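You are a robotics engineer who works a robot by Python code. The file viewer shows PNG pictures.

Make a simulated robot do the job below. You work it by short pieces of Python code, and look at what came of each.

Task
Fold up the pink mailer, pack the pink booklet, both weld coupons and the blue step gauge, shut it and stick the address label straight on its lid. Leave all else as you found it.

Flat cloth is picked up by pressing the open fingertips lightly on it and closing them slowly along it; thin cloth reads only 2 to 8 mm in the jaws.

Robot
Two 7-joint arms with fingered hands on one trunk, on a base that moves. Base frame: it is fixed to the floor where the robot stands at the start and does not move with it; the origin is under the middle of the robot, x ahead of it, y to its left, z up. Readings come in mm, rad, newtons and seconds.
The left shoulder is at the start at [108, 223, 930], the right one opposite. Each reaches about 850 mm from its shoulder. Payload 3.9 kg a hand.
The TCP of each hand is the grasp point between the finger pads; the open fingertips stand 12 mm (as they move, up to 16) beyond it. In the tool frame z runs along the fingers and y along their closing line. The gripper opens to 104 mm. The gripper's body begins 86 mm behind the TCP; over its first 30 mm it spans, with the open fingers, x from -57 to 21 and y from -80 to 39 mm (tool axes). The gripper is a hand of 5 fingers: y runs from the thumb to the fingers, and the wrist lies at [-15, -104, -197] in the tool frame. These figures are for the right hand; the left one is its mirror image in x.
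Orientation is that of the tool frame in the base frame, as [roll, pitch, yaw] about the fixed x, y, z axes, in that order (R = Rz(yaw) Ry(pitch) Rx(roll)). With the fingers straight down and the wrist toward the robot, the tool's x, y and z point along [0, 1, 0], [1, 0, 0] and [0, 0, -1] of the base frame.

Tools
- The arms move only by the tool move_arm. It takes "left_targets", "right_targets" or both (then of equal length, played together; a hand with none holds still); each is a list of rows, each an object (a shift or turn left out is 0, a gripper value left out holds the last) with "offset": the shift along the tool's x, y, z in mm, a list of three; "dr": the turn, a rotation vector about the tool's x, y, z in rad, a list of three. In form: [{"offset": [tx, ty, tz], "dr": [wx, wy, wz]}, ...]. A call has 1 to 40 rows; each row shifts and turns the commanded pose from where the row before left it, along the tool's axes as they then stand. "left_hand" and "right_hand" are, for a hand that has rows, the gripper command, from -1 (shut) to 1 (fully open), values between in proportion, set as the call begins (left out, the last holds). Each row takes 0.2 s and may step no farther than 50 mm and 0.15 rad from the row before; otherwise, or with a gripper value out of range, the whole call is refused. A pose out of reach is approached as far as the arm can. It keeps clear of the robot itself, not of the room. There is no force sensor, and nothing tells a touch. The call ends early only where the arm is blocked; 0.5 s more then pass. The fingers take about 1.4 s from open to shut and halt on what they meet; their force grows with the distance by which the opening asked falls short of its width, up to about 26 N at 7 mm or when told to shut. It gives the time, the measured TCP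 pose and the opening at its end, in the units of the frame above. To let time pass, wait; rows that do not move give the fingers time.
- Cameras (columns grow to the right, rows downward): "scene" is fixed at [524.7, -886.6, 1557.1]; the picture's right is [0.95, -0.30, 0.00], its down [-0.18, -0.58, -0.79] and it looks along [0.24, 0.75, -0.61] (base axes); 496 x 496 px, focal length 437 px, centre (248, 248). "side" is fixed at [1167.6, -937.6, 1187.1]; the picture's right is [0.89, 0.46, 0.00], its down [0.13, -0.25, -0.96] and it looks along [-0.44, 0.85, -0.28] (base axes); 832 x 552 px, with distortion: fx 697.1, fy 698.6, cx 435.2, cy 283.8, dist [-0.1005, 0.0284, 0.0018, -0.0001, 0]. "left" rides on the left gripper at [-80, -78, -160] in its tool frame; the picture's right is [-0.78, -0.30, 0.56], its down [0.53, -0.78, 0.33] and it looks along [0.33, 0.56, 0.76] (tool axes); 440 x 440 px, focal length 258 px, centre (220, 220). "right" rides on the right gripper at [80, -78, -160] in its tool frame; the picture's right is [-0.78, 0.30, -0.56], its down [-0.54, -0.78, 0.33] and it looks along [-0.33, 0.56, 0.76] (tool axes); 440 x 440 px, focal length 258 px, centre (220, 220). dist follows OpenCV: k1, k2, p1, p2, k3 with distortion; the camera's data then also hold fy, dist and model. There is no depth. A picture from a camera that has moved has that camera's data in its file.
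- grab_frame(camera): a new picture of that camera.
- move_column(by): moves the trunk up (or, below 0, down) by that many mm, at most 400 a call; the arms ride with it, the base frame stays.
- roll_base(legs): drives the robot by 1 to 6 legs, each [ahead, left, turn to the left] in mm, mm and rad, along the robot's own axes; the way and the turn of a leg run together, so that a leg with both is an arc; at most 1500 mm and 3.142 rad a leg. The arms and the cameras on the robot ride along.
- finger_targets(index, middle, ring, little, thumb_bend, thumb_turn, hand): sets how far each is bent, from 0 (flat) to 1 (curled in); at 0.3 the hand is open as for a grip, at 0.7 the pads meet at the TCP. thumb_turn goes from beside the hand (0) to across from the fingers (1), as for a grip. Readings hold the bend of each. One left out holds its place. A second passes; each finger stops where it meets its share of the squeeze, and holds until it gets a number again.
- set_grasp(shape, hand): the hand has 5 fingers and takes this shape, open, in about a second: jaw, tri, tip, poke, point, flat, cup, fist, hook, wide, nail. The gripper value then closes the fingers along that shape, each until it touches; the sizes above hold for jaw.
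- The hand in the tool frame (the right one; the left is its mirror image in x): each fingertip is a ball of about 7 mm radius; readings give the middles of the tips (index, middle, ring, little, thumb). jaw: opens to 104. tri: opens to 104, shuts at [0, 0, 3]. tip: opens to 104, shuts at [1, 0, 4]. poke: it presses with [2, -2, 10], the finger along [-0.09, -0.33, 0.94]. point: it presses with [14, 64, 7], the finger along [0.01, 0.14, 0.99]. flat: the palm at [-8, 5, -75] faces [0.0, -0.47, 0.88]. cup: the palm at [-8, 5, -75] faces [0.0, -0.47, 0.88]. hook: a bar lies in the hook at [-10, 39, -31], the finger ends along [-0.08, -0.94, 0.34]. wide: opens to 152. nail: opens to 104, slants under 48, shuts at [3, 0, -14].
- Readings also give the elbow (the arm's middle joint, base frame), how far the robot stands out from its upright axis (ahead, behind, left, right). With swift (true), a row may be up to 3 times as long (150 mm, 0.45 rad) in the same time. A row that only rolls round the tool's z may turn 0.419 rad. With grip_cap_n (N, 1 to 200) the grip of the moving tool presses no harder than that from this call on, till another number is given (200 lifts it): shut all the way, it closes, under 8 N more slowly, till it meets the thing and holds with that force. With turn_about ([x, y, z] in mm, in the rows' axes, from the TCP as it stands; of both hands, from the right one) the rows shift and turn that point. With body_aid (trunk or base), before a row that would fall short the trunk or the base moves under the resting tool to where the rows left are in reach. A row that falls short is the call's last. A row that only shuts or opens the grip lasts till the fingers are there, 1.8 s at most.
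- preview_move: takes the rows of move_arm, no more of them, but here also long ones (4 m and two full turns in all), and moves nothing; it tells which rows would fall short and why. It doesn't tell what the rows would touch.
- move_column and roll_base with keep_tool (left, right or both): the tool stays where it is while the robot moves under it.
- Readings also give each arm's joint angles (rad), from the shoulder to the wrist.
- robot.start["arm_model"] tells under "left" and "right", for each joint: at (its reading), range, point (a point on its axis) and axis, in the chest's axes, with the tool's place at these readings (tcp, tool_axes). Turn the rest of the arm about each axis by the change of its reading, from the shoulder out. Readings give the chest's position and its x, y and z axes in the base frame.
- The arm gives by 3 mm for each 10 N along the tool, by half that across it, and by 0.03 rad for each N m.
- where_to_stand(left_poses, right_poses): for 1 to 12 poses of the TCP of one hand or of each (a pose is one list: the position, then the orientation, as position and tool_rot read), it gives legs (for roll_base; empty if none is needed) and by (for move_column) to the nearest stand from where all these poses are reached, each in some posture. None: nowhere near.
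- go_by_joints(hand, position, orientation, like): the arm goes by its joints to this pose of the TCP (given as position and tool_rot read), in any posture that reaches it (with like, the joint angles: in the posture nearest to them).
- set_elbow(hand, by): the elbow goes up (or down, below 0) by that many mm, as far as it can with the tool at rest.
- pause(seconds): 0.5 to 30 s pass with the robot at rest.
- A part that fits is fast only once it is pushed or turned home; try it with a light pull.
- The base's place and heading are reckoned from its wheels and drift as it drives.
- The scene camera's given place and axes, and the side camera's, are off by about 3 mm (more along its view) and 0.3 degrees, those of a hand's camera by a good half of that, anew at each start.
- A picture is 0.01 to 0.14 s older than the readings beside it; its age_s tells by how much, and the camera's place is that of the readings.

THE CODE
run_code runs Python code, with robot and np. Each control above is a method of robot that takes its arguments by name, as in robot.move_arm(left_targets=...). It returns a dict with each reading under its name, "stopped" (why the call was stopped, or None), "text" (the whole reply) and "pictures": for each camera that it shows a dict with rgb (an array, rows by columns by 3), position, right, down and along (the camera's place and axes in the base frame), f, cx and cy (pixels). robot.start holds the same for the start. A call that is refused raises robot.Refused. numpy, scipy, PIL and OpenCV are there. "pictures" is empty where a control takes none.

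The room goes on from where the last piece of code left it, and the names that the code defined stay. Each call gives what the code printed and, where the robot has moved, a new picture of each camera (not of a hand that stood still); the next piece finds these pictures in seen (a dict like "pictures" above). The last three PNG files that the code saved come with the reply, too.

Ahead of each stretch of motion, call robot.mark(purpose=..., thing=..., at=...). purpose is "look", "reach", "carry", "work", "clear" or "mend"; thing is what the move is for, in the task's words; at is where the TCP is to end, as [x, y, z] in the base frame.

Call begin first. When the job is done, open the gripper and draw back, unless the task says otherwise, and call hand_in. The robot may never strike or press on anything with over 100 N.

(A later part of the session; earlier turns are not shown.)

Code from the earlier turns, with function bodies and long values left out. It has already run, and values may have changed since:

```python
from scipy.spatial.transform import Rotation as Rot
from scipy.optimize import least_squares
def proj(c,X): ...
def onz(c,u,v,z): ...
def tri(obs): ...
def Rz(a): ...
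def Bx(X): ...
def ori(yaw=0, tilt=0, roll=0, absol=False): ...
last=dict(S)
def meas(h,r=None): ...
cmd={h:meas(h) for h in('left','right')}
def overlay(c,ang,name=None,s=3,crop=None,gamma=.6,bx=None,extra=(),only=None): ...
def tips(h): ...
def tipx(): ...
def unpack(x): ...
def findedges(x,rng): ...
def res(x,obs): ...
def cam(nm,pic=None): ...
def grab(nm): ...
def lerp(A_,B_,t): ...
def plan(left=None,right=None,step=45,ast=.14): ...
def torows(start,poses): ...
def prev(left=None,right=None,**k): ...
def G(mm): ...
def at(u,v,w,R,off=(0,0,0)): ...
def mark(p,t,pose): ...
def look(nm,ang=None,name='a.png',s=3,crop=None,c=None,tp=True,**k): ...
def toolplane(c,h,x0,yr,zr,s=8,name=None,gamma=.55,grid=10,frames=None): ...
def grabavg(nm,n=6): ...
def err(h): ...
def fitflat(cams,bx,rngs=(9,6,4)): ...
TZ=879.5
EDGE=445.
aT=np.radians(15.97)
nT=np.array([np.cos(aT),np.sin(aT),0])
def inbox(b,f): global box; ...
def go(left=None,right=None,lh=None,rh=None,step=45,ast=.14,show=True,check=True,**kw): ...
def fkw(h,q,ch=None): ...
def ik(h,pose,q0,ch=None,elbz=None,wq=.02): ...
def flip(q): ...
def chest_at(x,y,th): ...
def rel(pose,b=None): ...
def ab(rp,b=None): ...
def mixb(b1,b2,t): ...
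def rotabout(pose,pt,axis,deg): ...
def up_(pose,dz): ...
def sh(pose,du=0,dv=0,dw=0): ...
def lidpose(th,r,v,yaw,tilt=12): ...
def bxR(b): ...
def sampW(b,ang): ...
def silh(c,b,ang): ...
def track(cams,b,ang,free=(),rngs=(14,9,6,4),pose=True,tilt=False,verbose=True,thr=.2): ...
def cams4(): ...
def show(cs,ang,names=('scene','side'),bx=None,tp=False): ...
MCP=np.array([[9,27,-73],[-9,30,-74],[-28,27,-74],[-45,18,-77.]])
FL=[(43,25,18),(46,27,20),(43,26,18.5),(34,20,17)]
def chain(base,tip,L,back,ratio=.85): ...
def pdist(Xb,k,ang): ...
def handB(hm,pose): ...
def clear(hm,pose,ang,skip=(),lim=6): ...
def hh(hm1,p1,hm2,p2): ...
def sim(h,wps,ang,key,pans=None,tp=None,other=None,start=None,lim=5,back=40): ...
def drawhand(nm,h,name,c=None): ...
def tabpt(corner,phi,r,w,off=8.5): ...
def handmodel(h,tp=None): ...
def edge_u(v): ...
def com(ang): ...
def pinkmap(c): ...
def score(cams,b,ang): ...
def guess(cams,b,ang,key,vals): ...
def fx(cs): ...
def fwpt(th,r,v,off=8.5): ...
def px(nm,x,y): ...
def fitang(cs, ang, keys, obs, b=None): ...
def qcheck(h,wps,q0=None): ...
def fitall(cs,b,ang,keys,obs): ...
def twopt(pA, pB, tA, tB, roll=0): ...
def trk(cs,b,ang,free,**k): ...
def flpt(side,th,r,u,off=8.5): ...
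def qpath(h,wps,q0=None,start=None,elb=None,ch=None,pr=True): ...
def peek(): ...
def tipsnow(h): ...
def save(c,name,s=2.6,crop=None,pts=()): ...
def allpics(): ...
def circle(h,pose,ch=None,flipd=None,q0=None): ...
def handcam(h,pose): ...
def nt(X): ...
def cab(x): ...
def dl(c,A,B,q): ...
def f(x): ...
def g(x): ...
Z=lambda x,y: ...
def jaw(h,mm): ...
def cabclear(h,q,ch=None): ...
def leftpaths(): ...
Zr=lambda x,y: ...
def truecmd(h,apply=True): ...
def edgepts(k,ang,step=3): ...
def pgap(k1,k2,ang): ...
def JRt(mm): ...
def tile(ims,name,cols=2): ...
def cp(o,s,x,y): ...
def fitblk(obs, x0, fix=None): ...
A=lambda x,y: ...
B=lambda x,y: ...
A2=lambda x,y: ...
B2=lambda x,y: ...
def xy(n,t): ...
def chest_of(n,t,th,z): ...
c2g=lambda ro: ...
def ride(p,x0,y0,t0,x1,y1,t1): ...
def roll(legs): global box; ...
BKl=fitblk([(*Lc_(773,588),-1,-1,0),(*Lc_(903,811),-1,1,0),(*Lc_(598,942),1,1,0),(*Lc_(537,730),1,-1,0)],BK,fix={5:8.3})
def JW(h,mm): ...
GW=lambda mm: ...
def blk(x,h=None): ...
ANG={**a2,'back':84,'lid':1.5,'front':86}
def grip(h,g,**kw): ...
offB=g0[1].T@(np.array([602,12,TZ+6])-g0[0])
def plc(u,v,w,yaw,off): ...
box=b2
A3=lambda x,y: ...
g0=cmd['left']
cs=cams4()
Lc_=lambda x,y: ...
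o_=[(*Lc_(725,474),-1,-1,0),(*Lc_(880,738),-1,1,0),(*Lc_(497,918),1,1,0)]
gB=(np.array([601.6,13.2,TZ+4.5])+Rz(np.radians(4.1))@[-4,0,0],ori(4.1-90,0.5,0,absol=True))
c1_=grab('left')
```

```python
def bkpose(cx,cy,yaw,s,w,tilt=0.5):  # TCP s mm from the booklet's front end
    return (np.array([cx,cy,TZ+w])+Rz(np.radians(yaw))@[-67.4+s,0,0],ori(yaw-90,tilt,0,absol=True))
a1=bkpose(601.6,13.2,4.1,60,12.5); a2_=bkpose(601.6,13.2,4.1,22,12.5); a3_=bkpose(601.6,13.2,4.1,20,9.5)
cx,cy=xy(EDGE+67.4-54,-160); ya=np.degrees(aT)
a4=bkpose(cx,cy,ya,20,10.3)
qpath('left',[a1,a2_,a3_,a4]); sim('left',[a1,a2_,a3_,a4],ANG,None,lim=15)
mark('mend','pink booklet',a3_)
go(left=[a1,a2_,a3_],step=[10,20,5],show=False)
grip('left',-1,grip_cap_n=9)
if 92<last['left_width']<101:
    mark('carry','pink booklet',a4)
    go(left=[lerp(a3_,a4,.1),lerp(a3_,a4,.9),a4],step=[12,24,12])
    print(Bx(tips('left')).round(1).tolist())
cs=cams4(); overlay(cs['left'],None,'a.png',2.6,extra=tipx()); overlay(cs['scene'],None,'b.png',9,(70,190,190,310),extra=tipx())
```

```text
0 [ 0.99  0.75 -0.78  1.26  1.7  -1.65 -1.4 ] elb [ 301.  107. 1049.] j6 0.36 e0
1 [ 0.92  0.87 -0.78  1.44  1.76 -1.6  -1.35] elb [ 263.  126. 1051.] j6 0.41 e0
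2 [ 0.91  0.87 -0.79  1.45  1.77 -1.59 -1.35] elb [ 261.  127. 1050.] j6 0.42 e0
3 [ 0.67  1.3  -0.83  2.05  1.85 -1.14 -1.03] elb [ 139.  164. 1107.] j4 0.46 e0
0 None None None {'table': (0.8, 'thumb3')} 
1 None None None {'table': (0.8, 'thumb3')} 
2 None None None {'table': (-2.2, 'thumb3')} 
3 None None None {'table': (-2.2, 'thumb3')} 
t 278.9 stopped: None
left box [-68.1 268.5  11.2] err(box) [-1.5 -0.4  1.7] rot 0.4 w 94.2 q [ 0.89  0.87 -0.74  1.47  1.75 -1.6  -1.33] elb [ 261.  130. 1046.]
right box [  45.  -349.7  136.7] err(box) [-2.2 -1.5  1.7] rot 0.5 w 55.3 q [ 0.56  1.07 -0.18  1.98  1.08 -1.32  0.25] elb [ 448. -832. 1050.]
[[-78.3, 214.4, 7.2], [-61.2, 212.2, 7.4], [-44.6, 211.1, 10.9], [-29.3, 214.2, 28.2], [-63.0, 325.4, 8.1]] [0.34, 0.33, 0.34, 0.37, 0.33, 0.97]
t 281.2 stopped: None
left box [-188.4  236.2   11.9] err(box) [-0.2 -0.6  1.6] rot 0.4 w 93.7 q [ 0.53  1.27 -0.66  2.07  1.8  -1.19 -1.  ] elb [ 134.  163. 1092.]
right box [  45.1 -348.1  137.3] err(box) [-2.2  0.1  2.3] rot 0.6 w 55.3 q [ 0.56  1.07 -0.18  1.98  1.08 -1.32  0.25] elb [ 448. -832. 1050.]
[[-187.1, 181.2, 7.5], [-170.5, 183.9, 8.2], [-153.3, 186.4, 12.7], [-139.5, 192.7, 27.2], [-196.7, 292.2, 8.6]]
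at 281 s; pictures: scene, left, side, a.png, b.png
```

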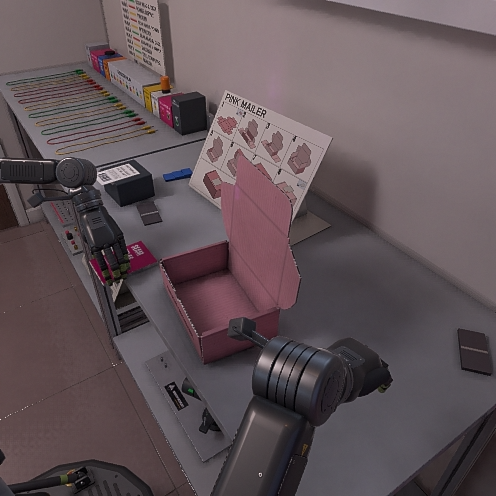

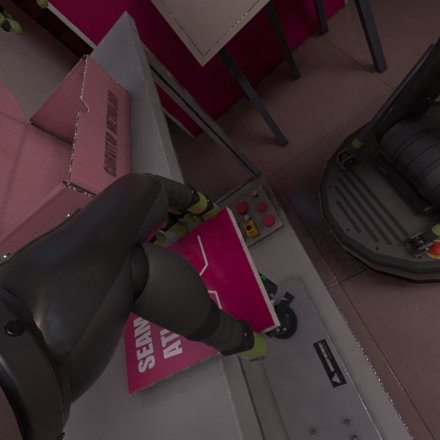

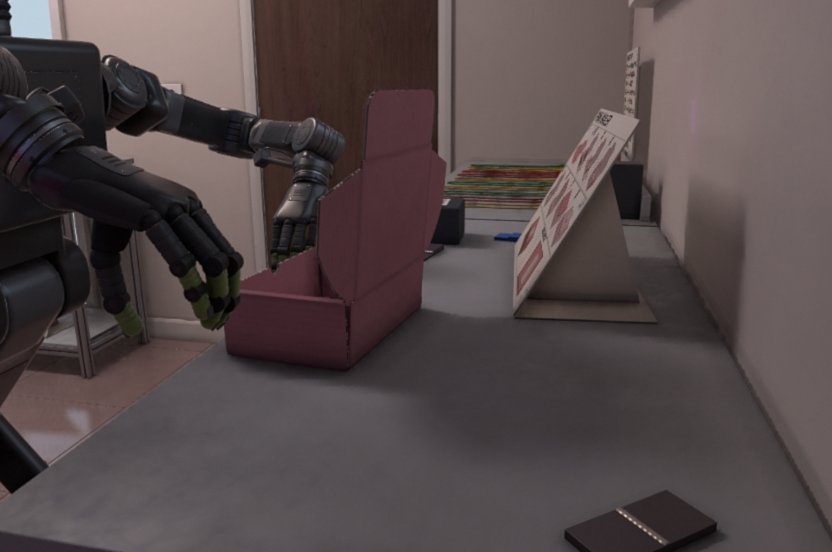

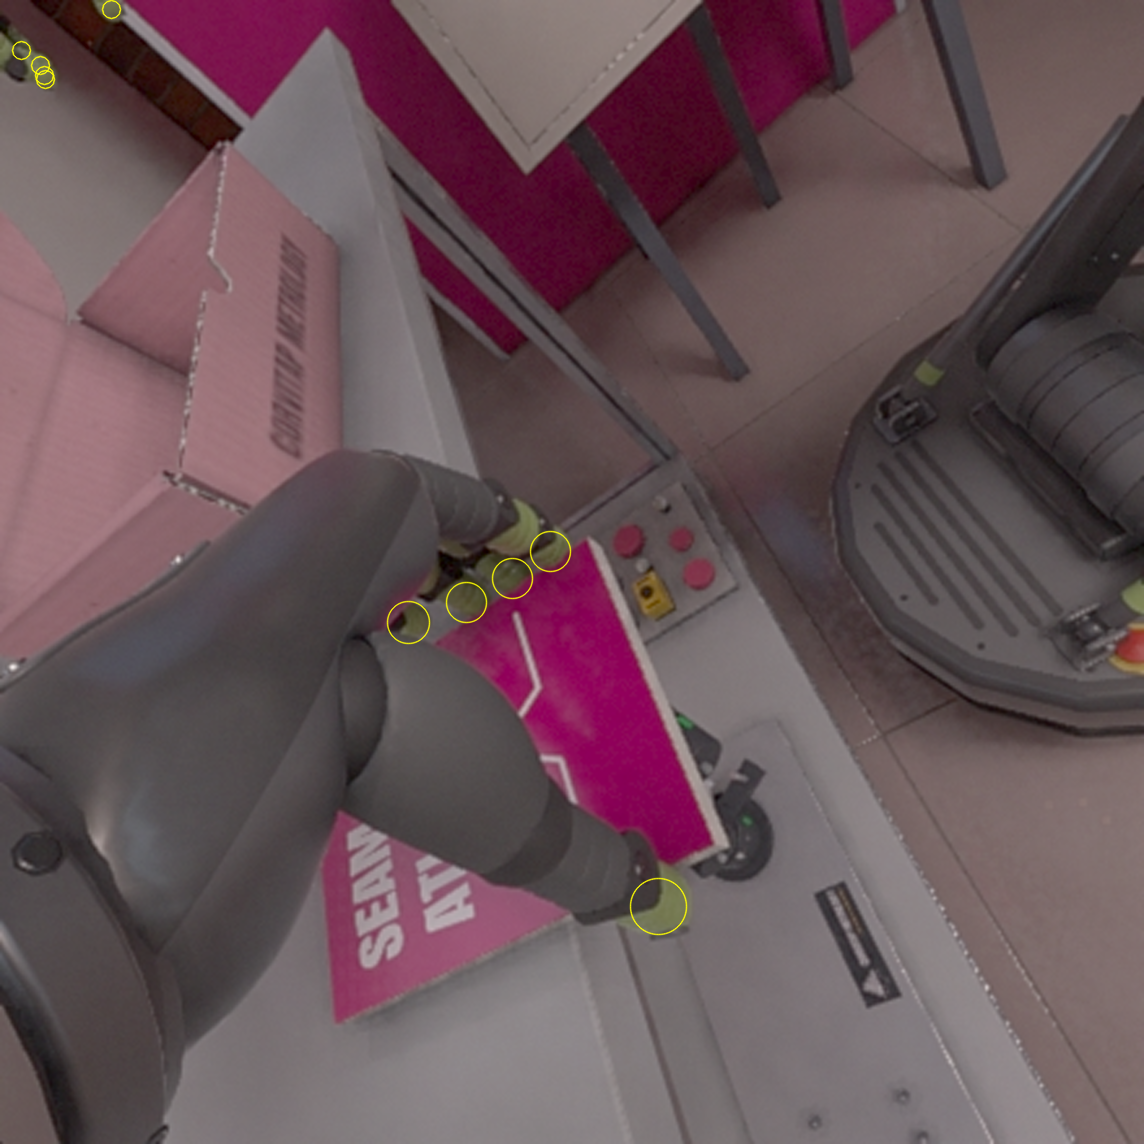

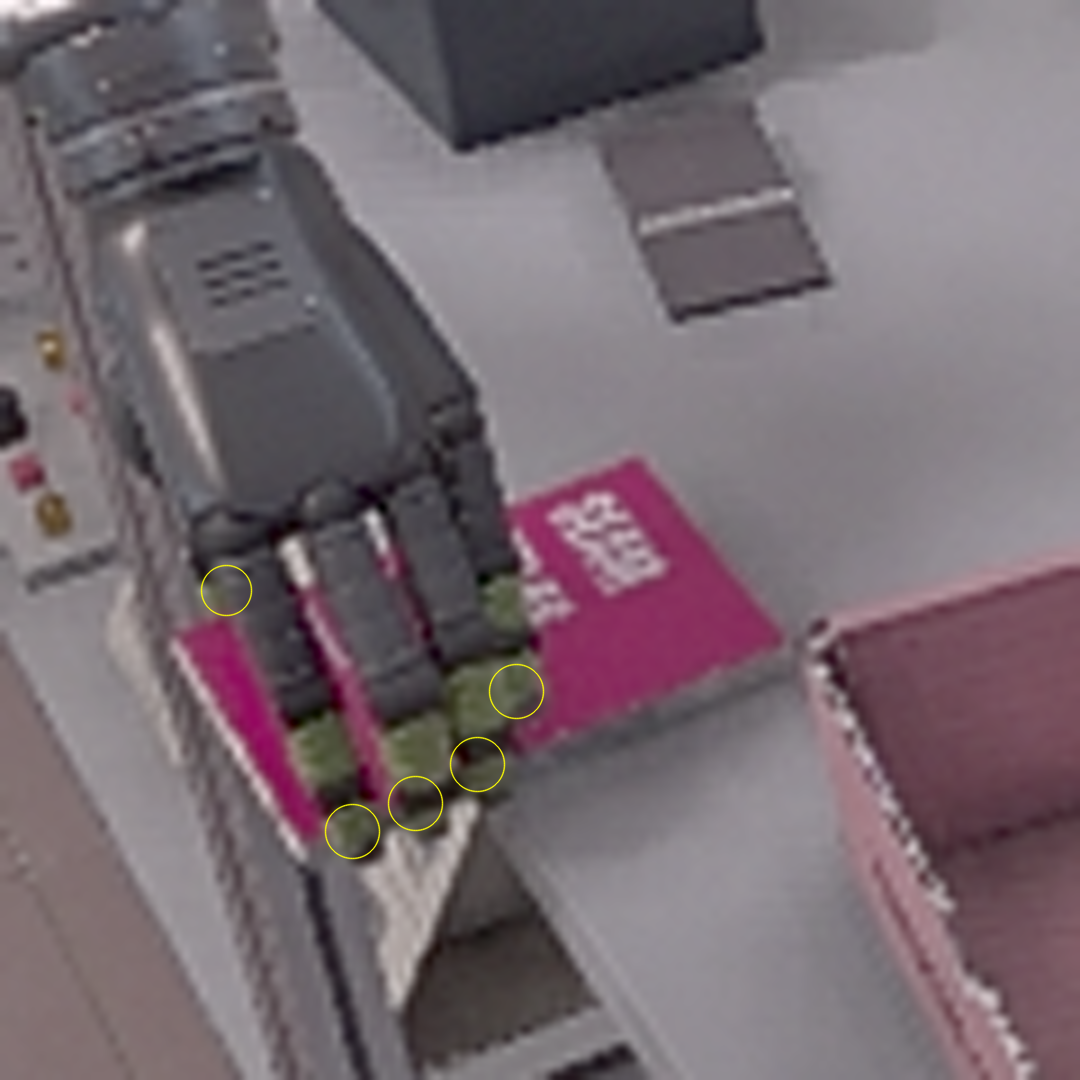

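```python
Lc_=lambda x,y:(cs['left'],px('left',x,y)); A3=lambda x,y:(cs['scene'],cp((70,190),9,x,y))
o_=[(*Lc_(589,538),-1,-1,0),(*Lc_(719,848),-1,1,0),(*Lc_(338,1022),1,1,0)]
B1=fitblk(o_,[cx,cy,16,135,99,8.3],fix={5:8.3}); 
B3=fitblk([(*A3(176,640),-1,1,0),(*A3(305,845),-1,-1,0),(*A3(785,638),1,-1,0),(*A3(638,457),1,1,0)],B1,fix={5:8})
for p in[(570,915),(600,1030),(625,1130),(440,440),(400,300)]: print(nt(onz(*Lc_(*p)[:1],*Lc_(*p)[1],TZ)),end=' ')
for p in[(500,830),(640,1075),(130,230)]: print(nt(onz(*A3(*p)[:1],*A3(*p)[1],TZ)),end=' ')
print(); print([nt(x) for x in tips('left')])
print(tri([(cs['left'],*px('left',338,1022)),(cs['scene'],*cp((70,190),9,638,457))]),tri([(cs['left'],*px('left',719,848)),(cs['scene'],*cp((70,190),9,176,640))]),TZ)
```

```text
[484.2 -27.5  15.9 136.9  99.1   8.3] nt [ 458. -160.] res 0.8 0.44
[486.4 -28.8  18.3 134.   95.9   8. ] nt [ 460. -161.] res 0.9 0.48
[ 440. -112.  880.] [440. -85. 880.] [441. -64. 880.] [ 441. -309.  880.] [ 443. -423.  880.] [ 438. -227.  880.] [ 435. -328.  880.] [443.  98. 880.] 
[array([ 405., -215.,  887.]), array([ 422., -215.,  888.]), array([ 439., -214.,  892.]), array([ 454., -210.,  907.]), array([ 409., -104.,  888.])]
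(array([535.6,  38.6, 888.9]), [0.2, 0.2]) (array([407.3,   1.3, 882.2]), [0.7, 0.7]) 879.5
at 281 s; pictures: none, as the robot has not moved
```

```python
g1=(cmd['left'][0]-5*nT+[0,0,-6.5],cmd['left'][1]); g0=cmd['left']
mark('reach','pink booklet',g1)
go(left=[g0,g0,g1],lh=1,step=4.5,grip_cap_n=200)
print(Bx(tips('left')).round(1).tolist())
grip('left',-1,grip_cap_n=18)
mark('carry','pink booklet',plc(0,0,8,0,offB))
if 92<last['left_width']<101:
    go(left=[up_(g1,10),up_(g1,30)],step=[5,10])
    print(last['left_fingertips'])
cs=cams4(); overlay(cs['left'],None,'a.png',2.6,extra=tipx()); overlay(cs['scene'],None,'b.png',9,(70,190,190,310),extra=tipx())
```

```text
t 283.8 stopped: None
left box [-193.1  235.1    3.1] err(box) [ 0.1 -1.1 -0.7] rot 0.4 w 97.3 q [ 0.51  1.27 -0.66  2.08  1.8  -1.16 -1.  ] elb [ 132.  161. 1090.]
right box [  45.1 -348.   137.4] err(box) [-2.2  0.2  2.4] rot 0.6 w 55.3 q [ 0.56  1.07 -0.18  1.98  1.08 -1.32  0.25] elb [ 448. -832. 1050.]
[[-191.5, 175.8, 1.8], [-174.2, 176.1, -0.6], [-157.6, 180.2, 3.2], [-144.3, 189.3, 19.5], [-203.6, 295.5, 1.6]]
t 284.8 stopped: None
left box [-193.1  234.9    2.6] err(box) [ 0.  -1.3 -1.2] rot 0.3 w 98.3 q [ 0.51  1.27 -0.66  2.08  1.8  -1.16 -1.01] elb [ 132.  161. 1090.]
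right box [  45.2 -348.1  137.3] err(box) [-2.1  0.1  2.3] rot 0.5 w 55.3 q [ 0.56  1.07 -0.18  1.98  1.08 -1.32  0.25] elb [ 448. -832. 1050.]
[[-192.0, 180.3, -0.9], [-175.5, 182.5, -0.7], [-158.7, 186.9, 2.9], [-145.9, 198.3, 15.7], [-201.9, 296.1, 0.2]] [0.34, 0.34, 0.36, 0.44, 0.28, 0.97]
t 286.1 stopped: None
left box [-194.9  235.6   35.4] err(box) [-1.7 -0.6  1.6] rot 0.4 w 92.3 q [ 0.56  1.3  -0.63  2.11  1.84 -1.22 -0.96] elb [ 134.  166. 1104.]
right box [  45.2 -348.   137.3] err(box) [-2.1  0.2  2.3] rot 0.5 w 55.3 q [ 0.56  1.07 -0.18  1.98  1.08 -1.32  0.25] elb [ 448. -832. 1050.]
[[-6.4, 53.2, 3.6], [10.3, 52.3, 3.5], [27.8, 53.0, -0.1], [41.0, 45.6, -13.8], [0.0, -58.0, 2.1]]
at 286 s; pictures: scene, left, side, a.png, b.png
```

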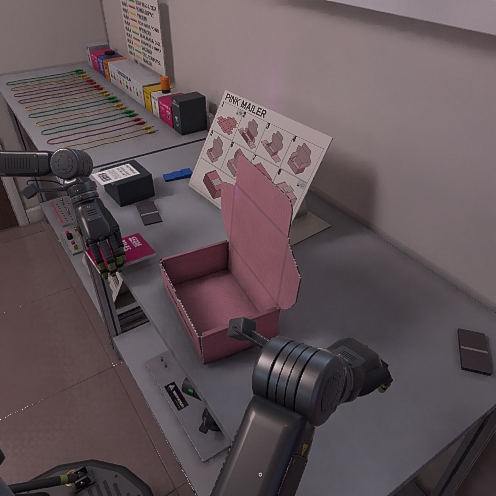

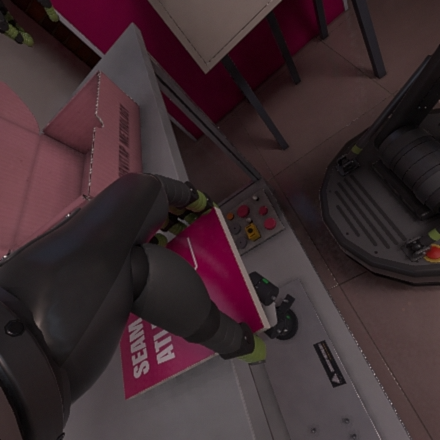

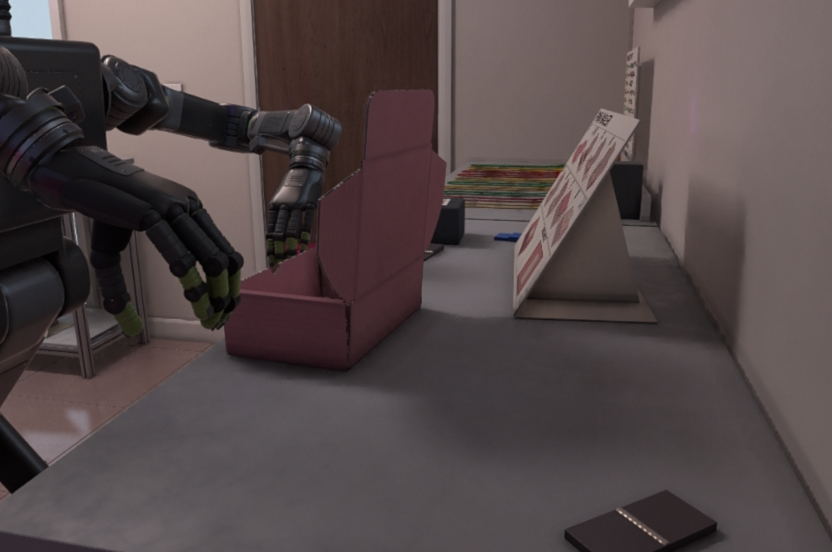

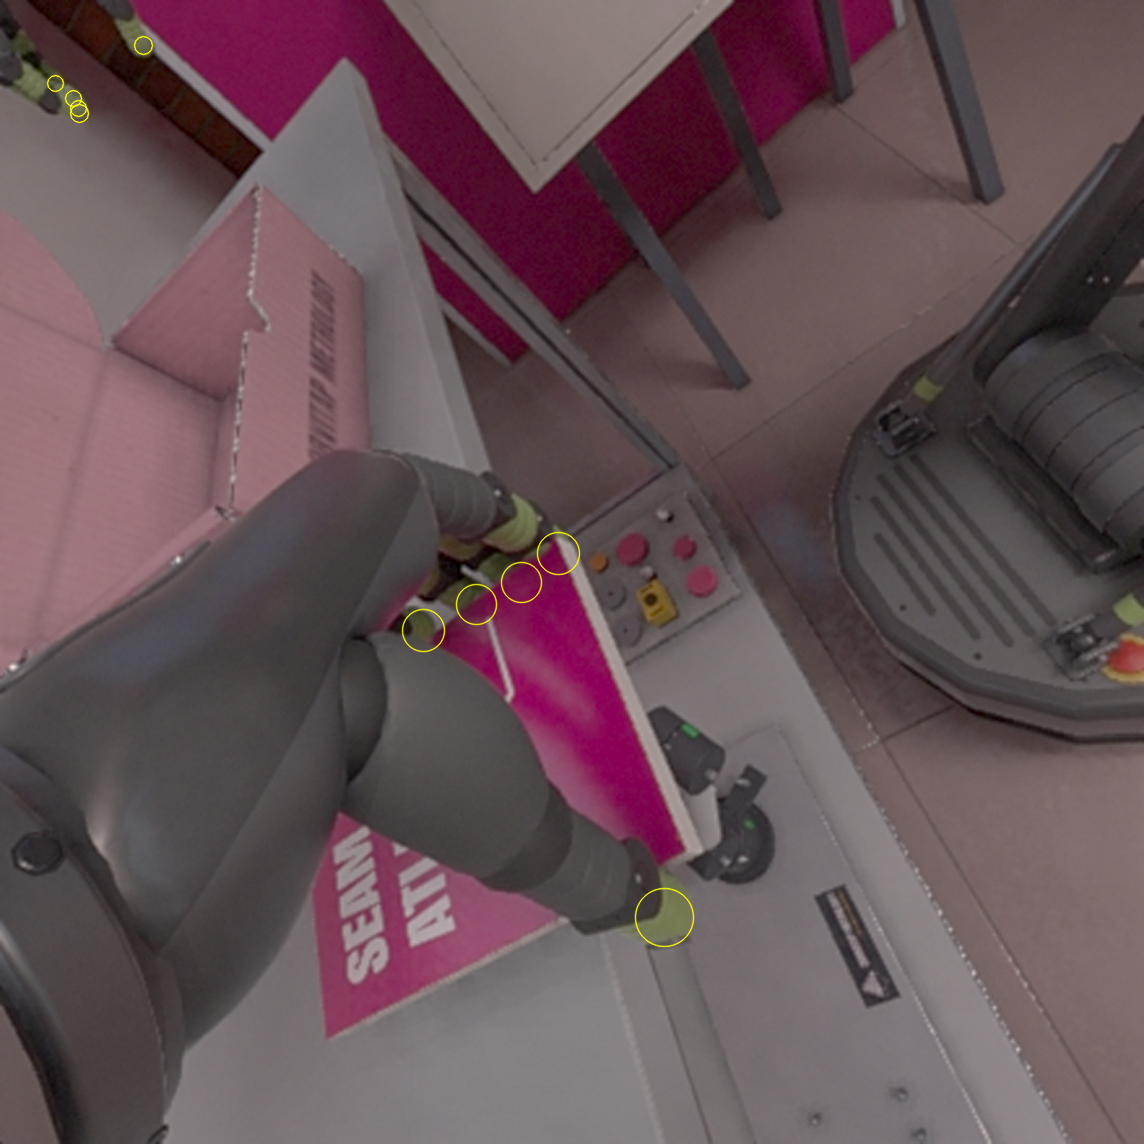

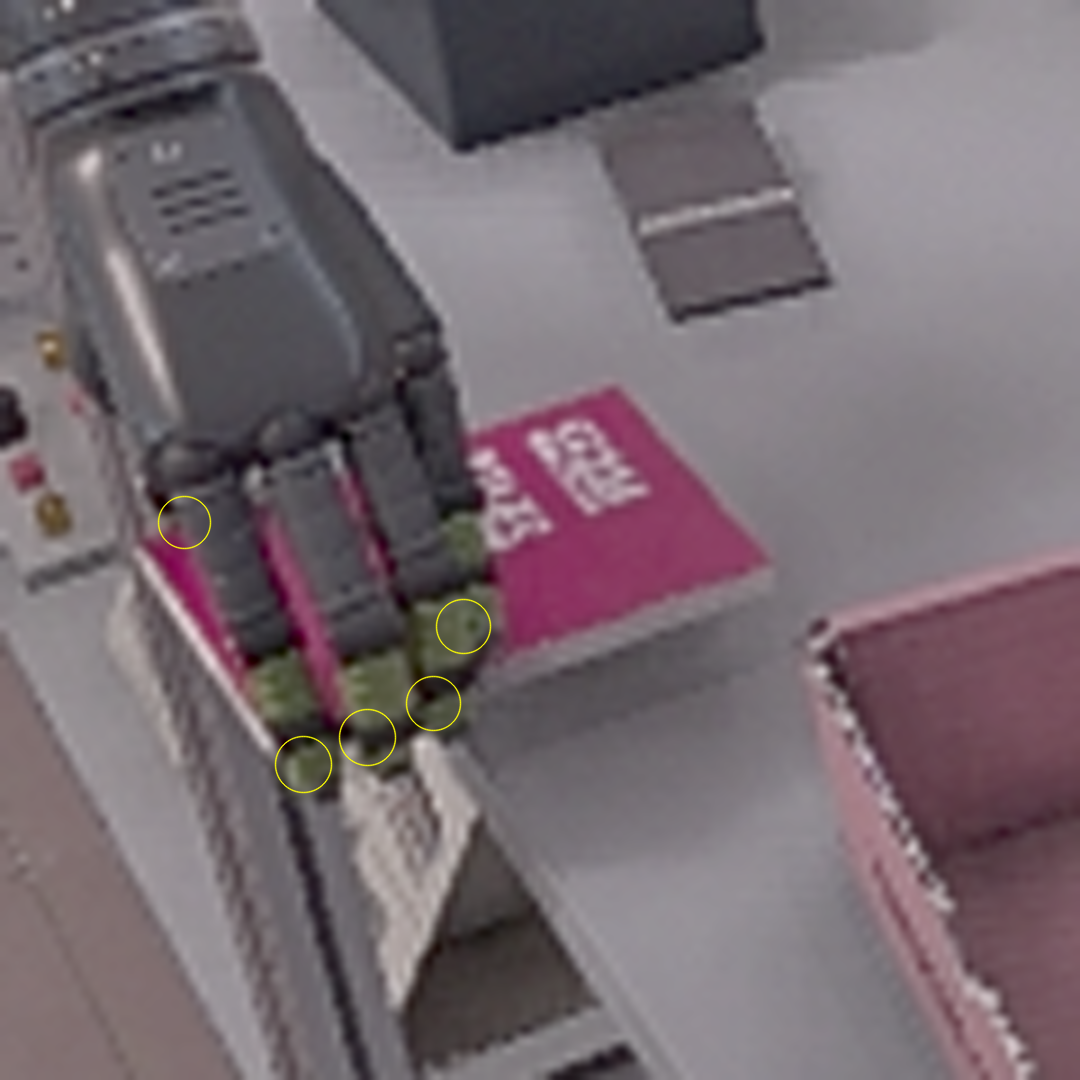

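```python
def fit3d(obs,L,Wd,p0,R0_):
    def un(x): return p0+x[:3],Rot.from_rotvec(x[3:]).as_matrix()@R0_
    def f(x):
        p,R=un(x); return np.concatenate([proj(c,(p+R@[a*L/2,b*Wd/2,0])[None])[0]-uv for c,uv,a,b in obs])
    s=least_squares(f,np.zeros(6)); print('res',s.fun.round(1)); return un(s.x)
Lc_=lambda x,y:(cs['left'],px('left',x,y)); A3=lambda x,y:(cs['scene'],cp((70,190),9,x,y))
pb_,Rb_=fit3d([(*Lc_(553,540),-1,-1),(*Lc_(686,851),-1,1),(*Lc_(327,1038),1,1),(*A3(138,543),-1,1),(*A3(615,387),1,1),(*A3(770,560),1,-1)],135,98,np.array([484,-27,TZ+38]),Rz(aT))
pt,Rt=meas('left'); offB=Rt.T@(pb_-pt); print('top centre in tool',offB.round(1),'rpy',np.degrees(Rot.from_matrix(Rb_).as_euler('xyz')).round(1),nt(pb_))
print('tips in booklet frame',((tips('left')-pb_)@Rb_).round(1))
```

```text
res [ 0.4 -0.1 -0.2 -0.1  0.3 -0.  -0.1 -0.3  0.5 -0.4  0.3 -0.8]
top centre in tool [54.6 -0.8 -3. ] rpy [-1.9  2.1 17.7] [ 459. -159.  918.]
tips in booklet frame [[-62.  -52.2 -10.4]
 [-45.3 -51.7  -9.7]
 [-28.  -53.   -5.5]
 [-15.2 -46.3   8.9]
 [-52.9  58.7  -5.5]]
at 286 s; pictures: none, as the robot has not moved
```

```python
tpB=np.array(last['left_fingertips'])
def plc(u,v,w,yaw,off,ro=0,ti=0): return at(u,v,w,ori(yaw,ti,ro),off)
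print(Bx(pb_).round())
p2=plc(-125,215,104,-72,offB); p3=plc(-62,105,112,-34,offB,-2,1); p4=plc(-5,0,106,-1.7,offB,-3,2); p5=plc(-1,0,45,-1.7,offB,-3,2); p6=plc(-1,0,14,-1.7,offB,-2,1.5)
sim('left',[p2,p3,p4,p5,p6],ANG,None,tp=tpB,lim=12); qpath('left',[p2,p3,p4,p5,p6]); print(Bx(tpB@p6[1].T+p6[0]).round(1))
print(hh(handmodel('left'),p4,handmodel('right'),cmd['right']))
mark('carry','pink booklet',p6)
go(left=[p2,p3,p4],step=[30,36,36],ast=.11)
print(last['left_fingertips'])
cs=cams4(); b2,a2=trk(cs,box,ANG,['back','lid','front'])
show(cs,a2,('scene','side','left'),bx=b2,tp=True)
```

```text
[-141.  243.   38.]
0 None None None {} 
1 None None None {} 
2 None None None {} 
3 None None None {'front': (10.7, 'thumb3')} 
4 None None None {'front': (8.4, 'thumb3'), 'base': (-1.7, 'thumb3'), 'back': (9.7, 'middle2'), 'table': (0.3, 'thumb3')} 
0 [ 0.73  1.17 -0.55  2.2   1.75 -1.33 -0.52] elb [ 169.  160. 1086.] j4 0.31 e0
1 [ 0.94  0.58 -0.77  2.21  0.97 -1.59  0.5 ] elb [ 329.   71. 1016.] j4 0.30 e0
2 [ 1.06  0.09 -0.98  1.82  0.43 -1.81  1.01] elb [ 426.  -64. 1019.] j6 0.20 e0
3 [ 0.96  0.13 -1.05  1.78  0.35 -1.67  1.02] elb [405. -58. 991.] j6 0.33 e0
4 [ 0.92  0.13 -1.08  1.75  0.31 -1.62  1.02] elb [396. -59. 979.] j6 0.39 e0
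[[ 51.3 -62.7  10.9]
 [ 50.9 -46.   10.4]
 [ 52.1 -28.4  13.4]
 [ 44.7 -14.6  26.4]
 [-59.6 -53.1   9.3]]
(125, 'cam', 'cam')
t 290.2 stopped: None
left box [ -4.4 -57.1 106.1] err(box) [ 1.3 -2.4  0.2] rot 0.2 w 92.6 q [ 1.2   0.17 -1.13  1.83  0.58 -1.73  1.17] elb [ 439.  -36. 1058.]
right box [  45.3 -348.3  135.6] err(box) [-2.  -0.1  0.6] rot 0.5 w 55.3 q [ 0.57  1.07 -0.18  1.98  1.08 -1.33  0.25] elb [ 449. -832. 1052.]
[[-6.4, 53.2, 3.6], [10.3, 52.3, 3.5], [28.6, 53.1, 1.5], [43.6, 47.8, -14.5], [0.0, -58.0, 2.1]]
track n 231 med 0.37 pose [ 661.9 -245.4    9. ] tilt  {'back': (83.0, 0.6), 'lid': (2.5, 0.8), 'front': (85.7, 1.2)}
at 290 s; pictures: scene, left, side, a.png, b.png, c.png
```

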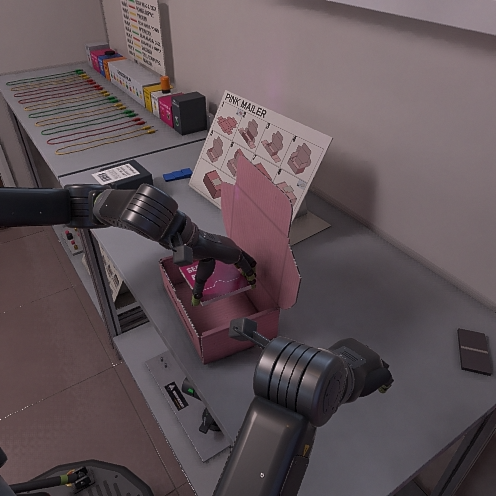

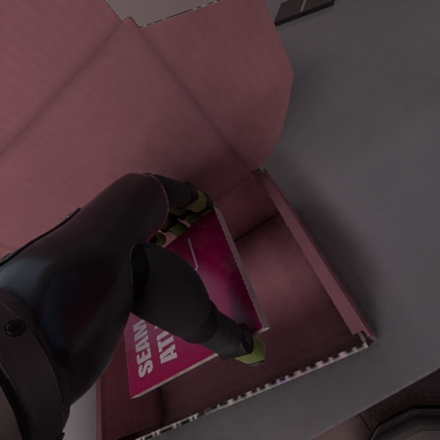

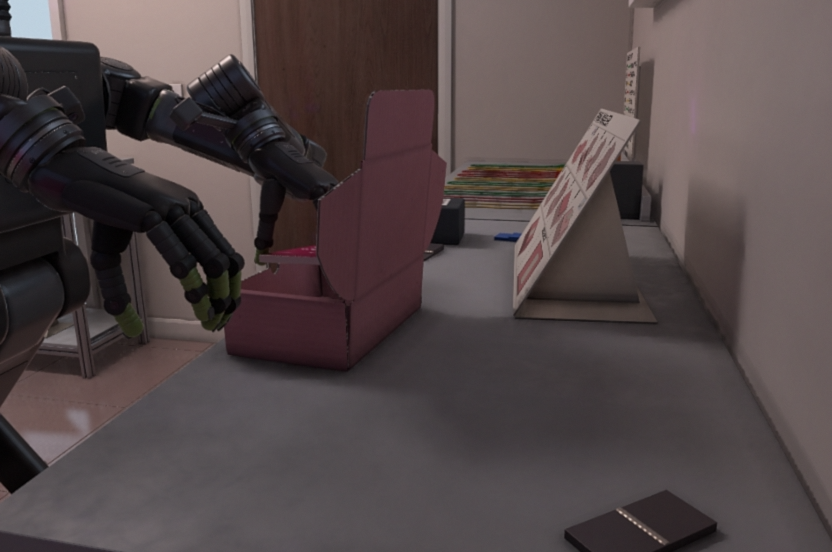

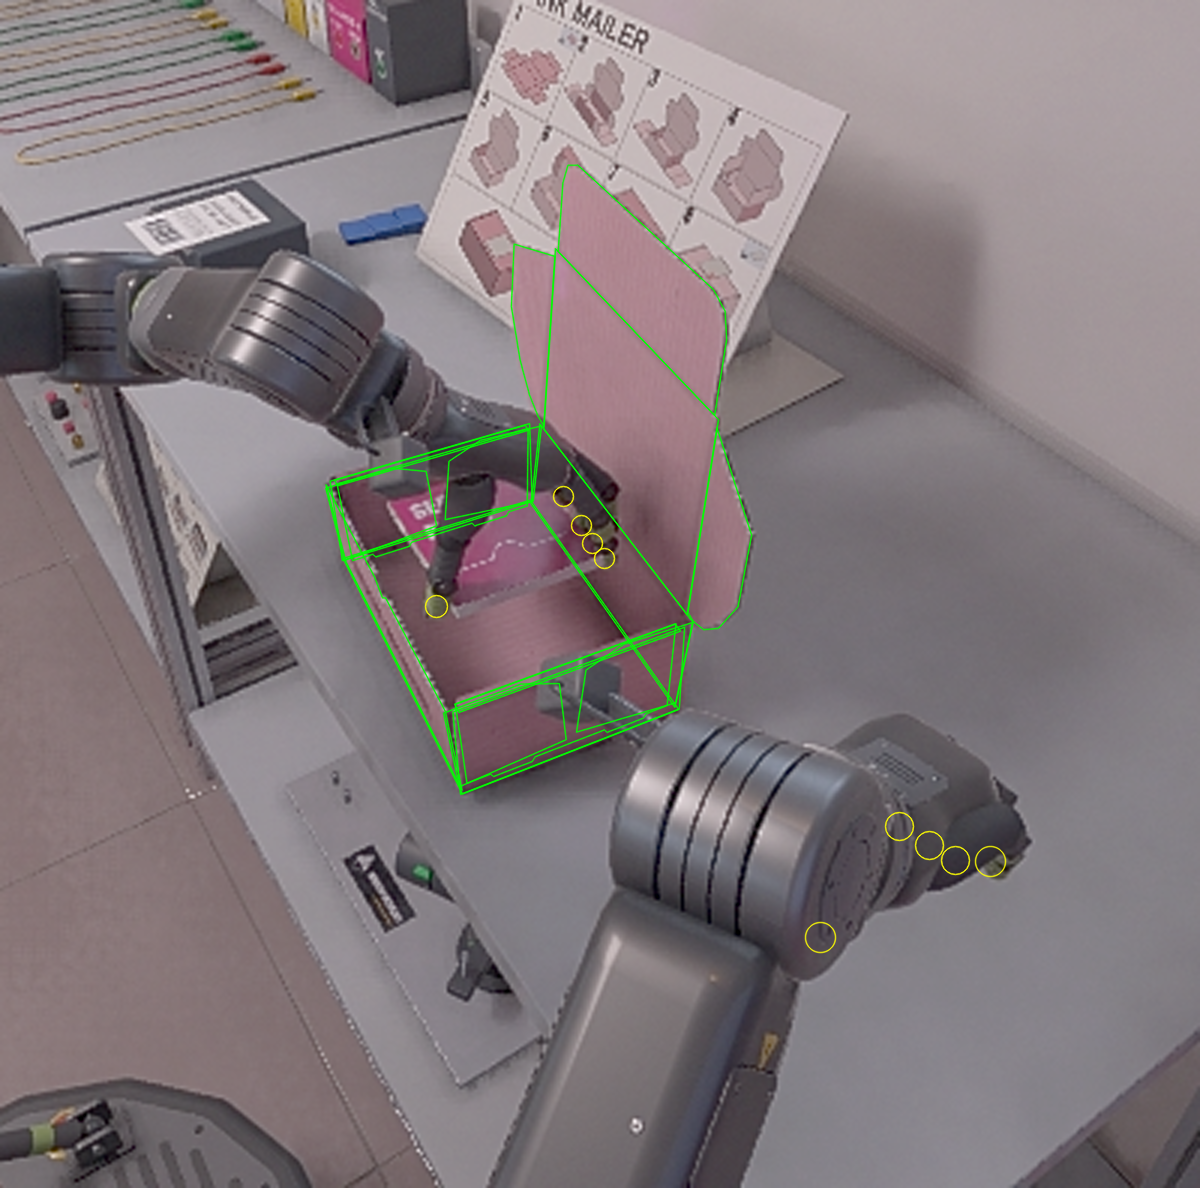

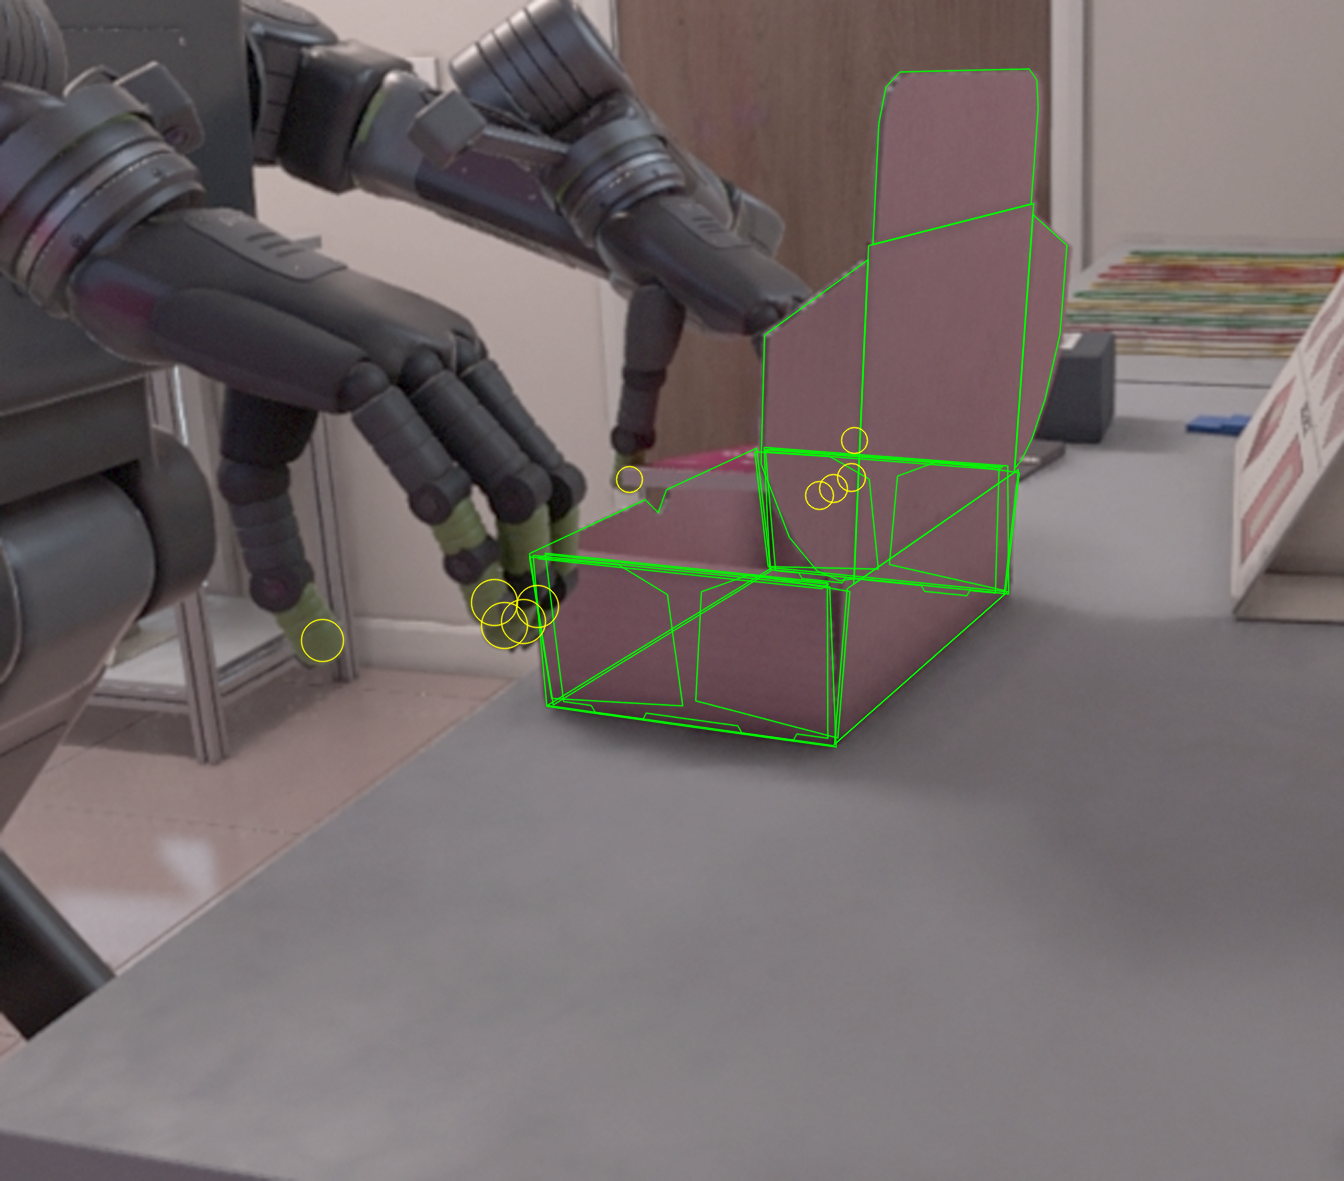

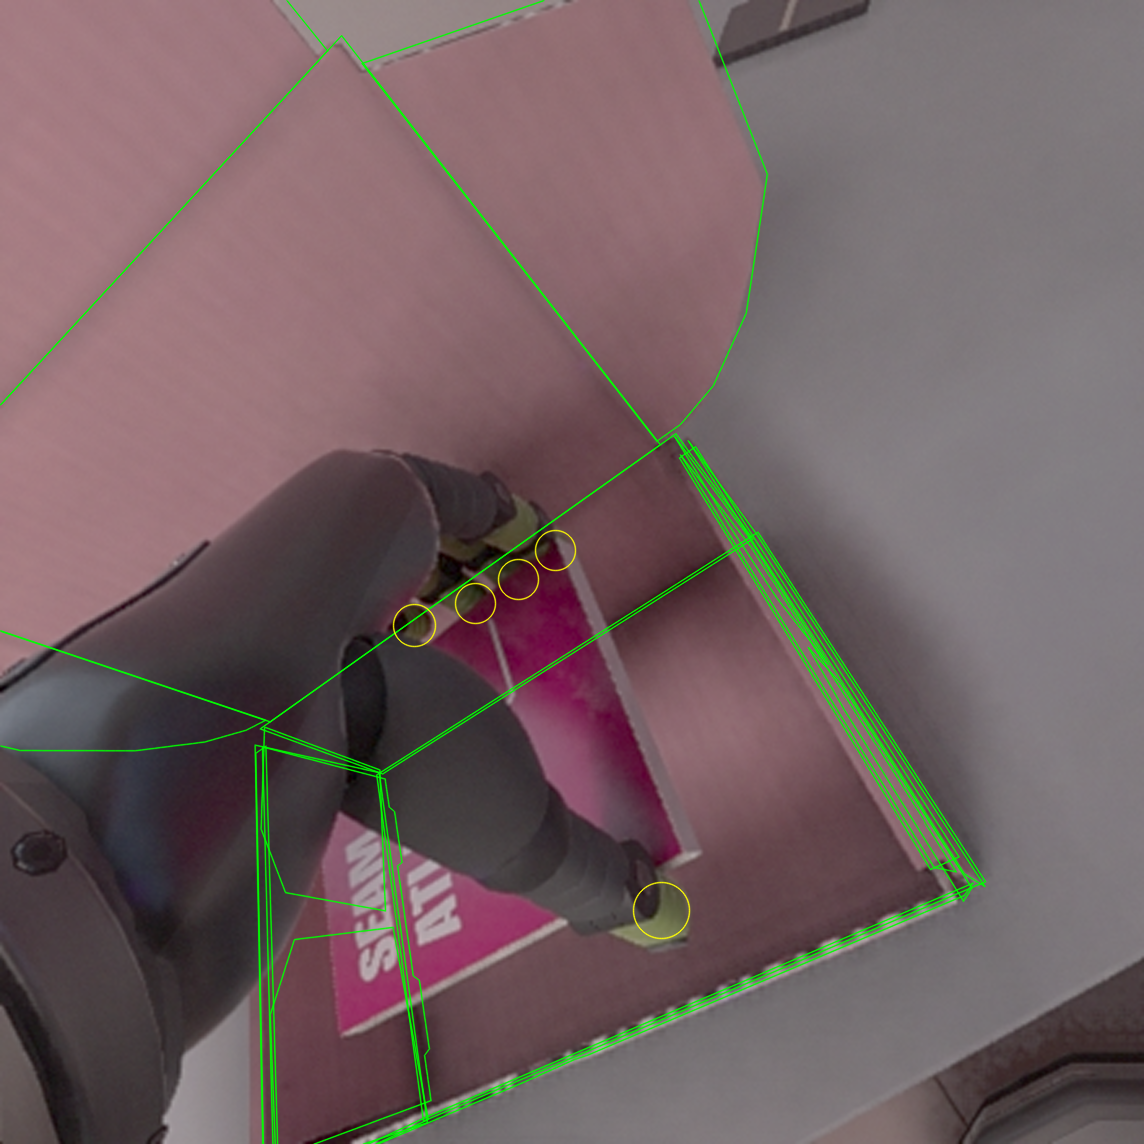

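```python
box=b2
p5=plc(0,2,50,-1.7,offB,-1,2); p6=plc(0,2,16,-1.7,offB,0,1.2)
go(left=[p5,up_(p6,8),p6],step=[28,16,8])
print(Bx(tips('left')).round(1).tolist())
mark('clear','pink booklet',up_(p6,100))
go(left=[p6,p6,up_(p6,15),sh(p6,-6,4,100)],lh=1,step=[10,10,8,35],grip_cap_n=200)
cs=cams4(); b2,a2=trk(cs,box,ANG,['back','lid','front'])
show(cs,a2,('scene','left'),bx=b2,tp=True)
```

```text
t 291.8 stopped: None
left box [  0.1 -53.7  15.7] err(box) [ 0.9 -1.1  2.7] rot 0.4 w 92.2 q [ 1.08  0.19 -1.26  1.74  0.45 -1.59  1.18] elb [ 422.  -37. 1021.]
right box [  44.3 -348.3  136. ] err(box) [-2.5  0.1  1. ] rot 0.6 w 55.3 q [ 0.57  1.07 -0.18  1.98  1.08 -1.33  0.25] elb [ 449. -832. 1052.]
[[53.2, -61.4, 13.4], [52.8, -44.7, 13.5], [54.0, -26.4, 15.4], [48.6, -11.3, 31.2], [-57.8, -52.3, 12.2]]
t 298.5 stopped: None
left box [ -5.3 -49.4 114. ] err(box) [ 1.5 -0.8  1. ] rot 0.4 w 94.7 q [ 1.3   0.19 -1.21  1.82  0.67 -1.74  1.21] elb [ 447.  -27. 1089.]
right box [  44.7 -348.3  135.5] err(box) [-2.1  0.1  0.5] rot 0.5 w 55.3 q [ 0.57  1.07 -0.18  1.98  1.08 -1.33  0.25] elb [ 449. -832. 1052.]
track n 230 med 0.38 pose [ 661.8 -245.4    9. ] tilt  {'back': (83.0, 0.6), 'lid': (2.5, 0.8), 'front': (85.7, 1.2)}
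at 301 s; pictures: scene, left, side, a.png, b.png
```

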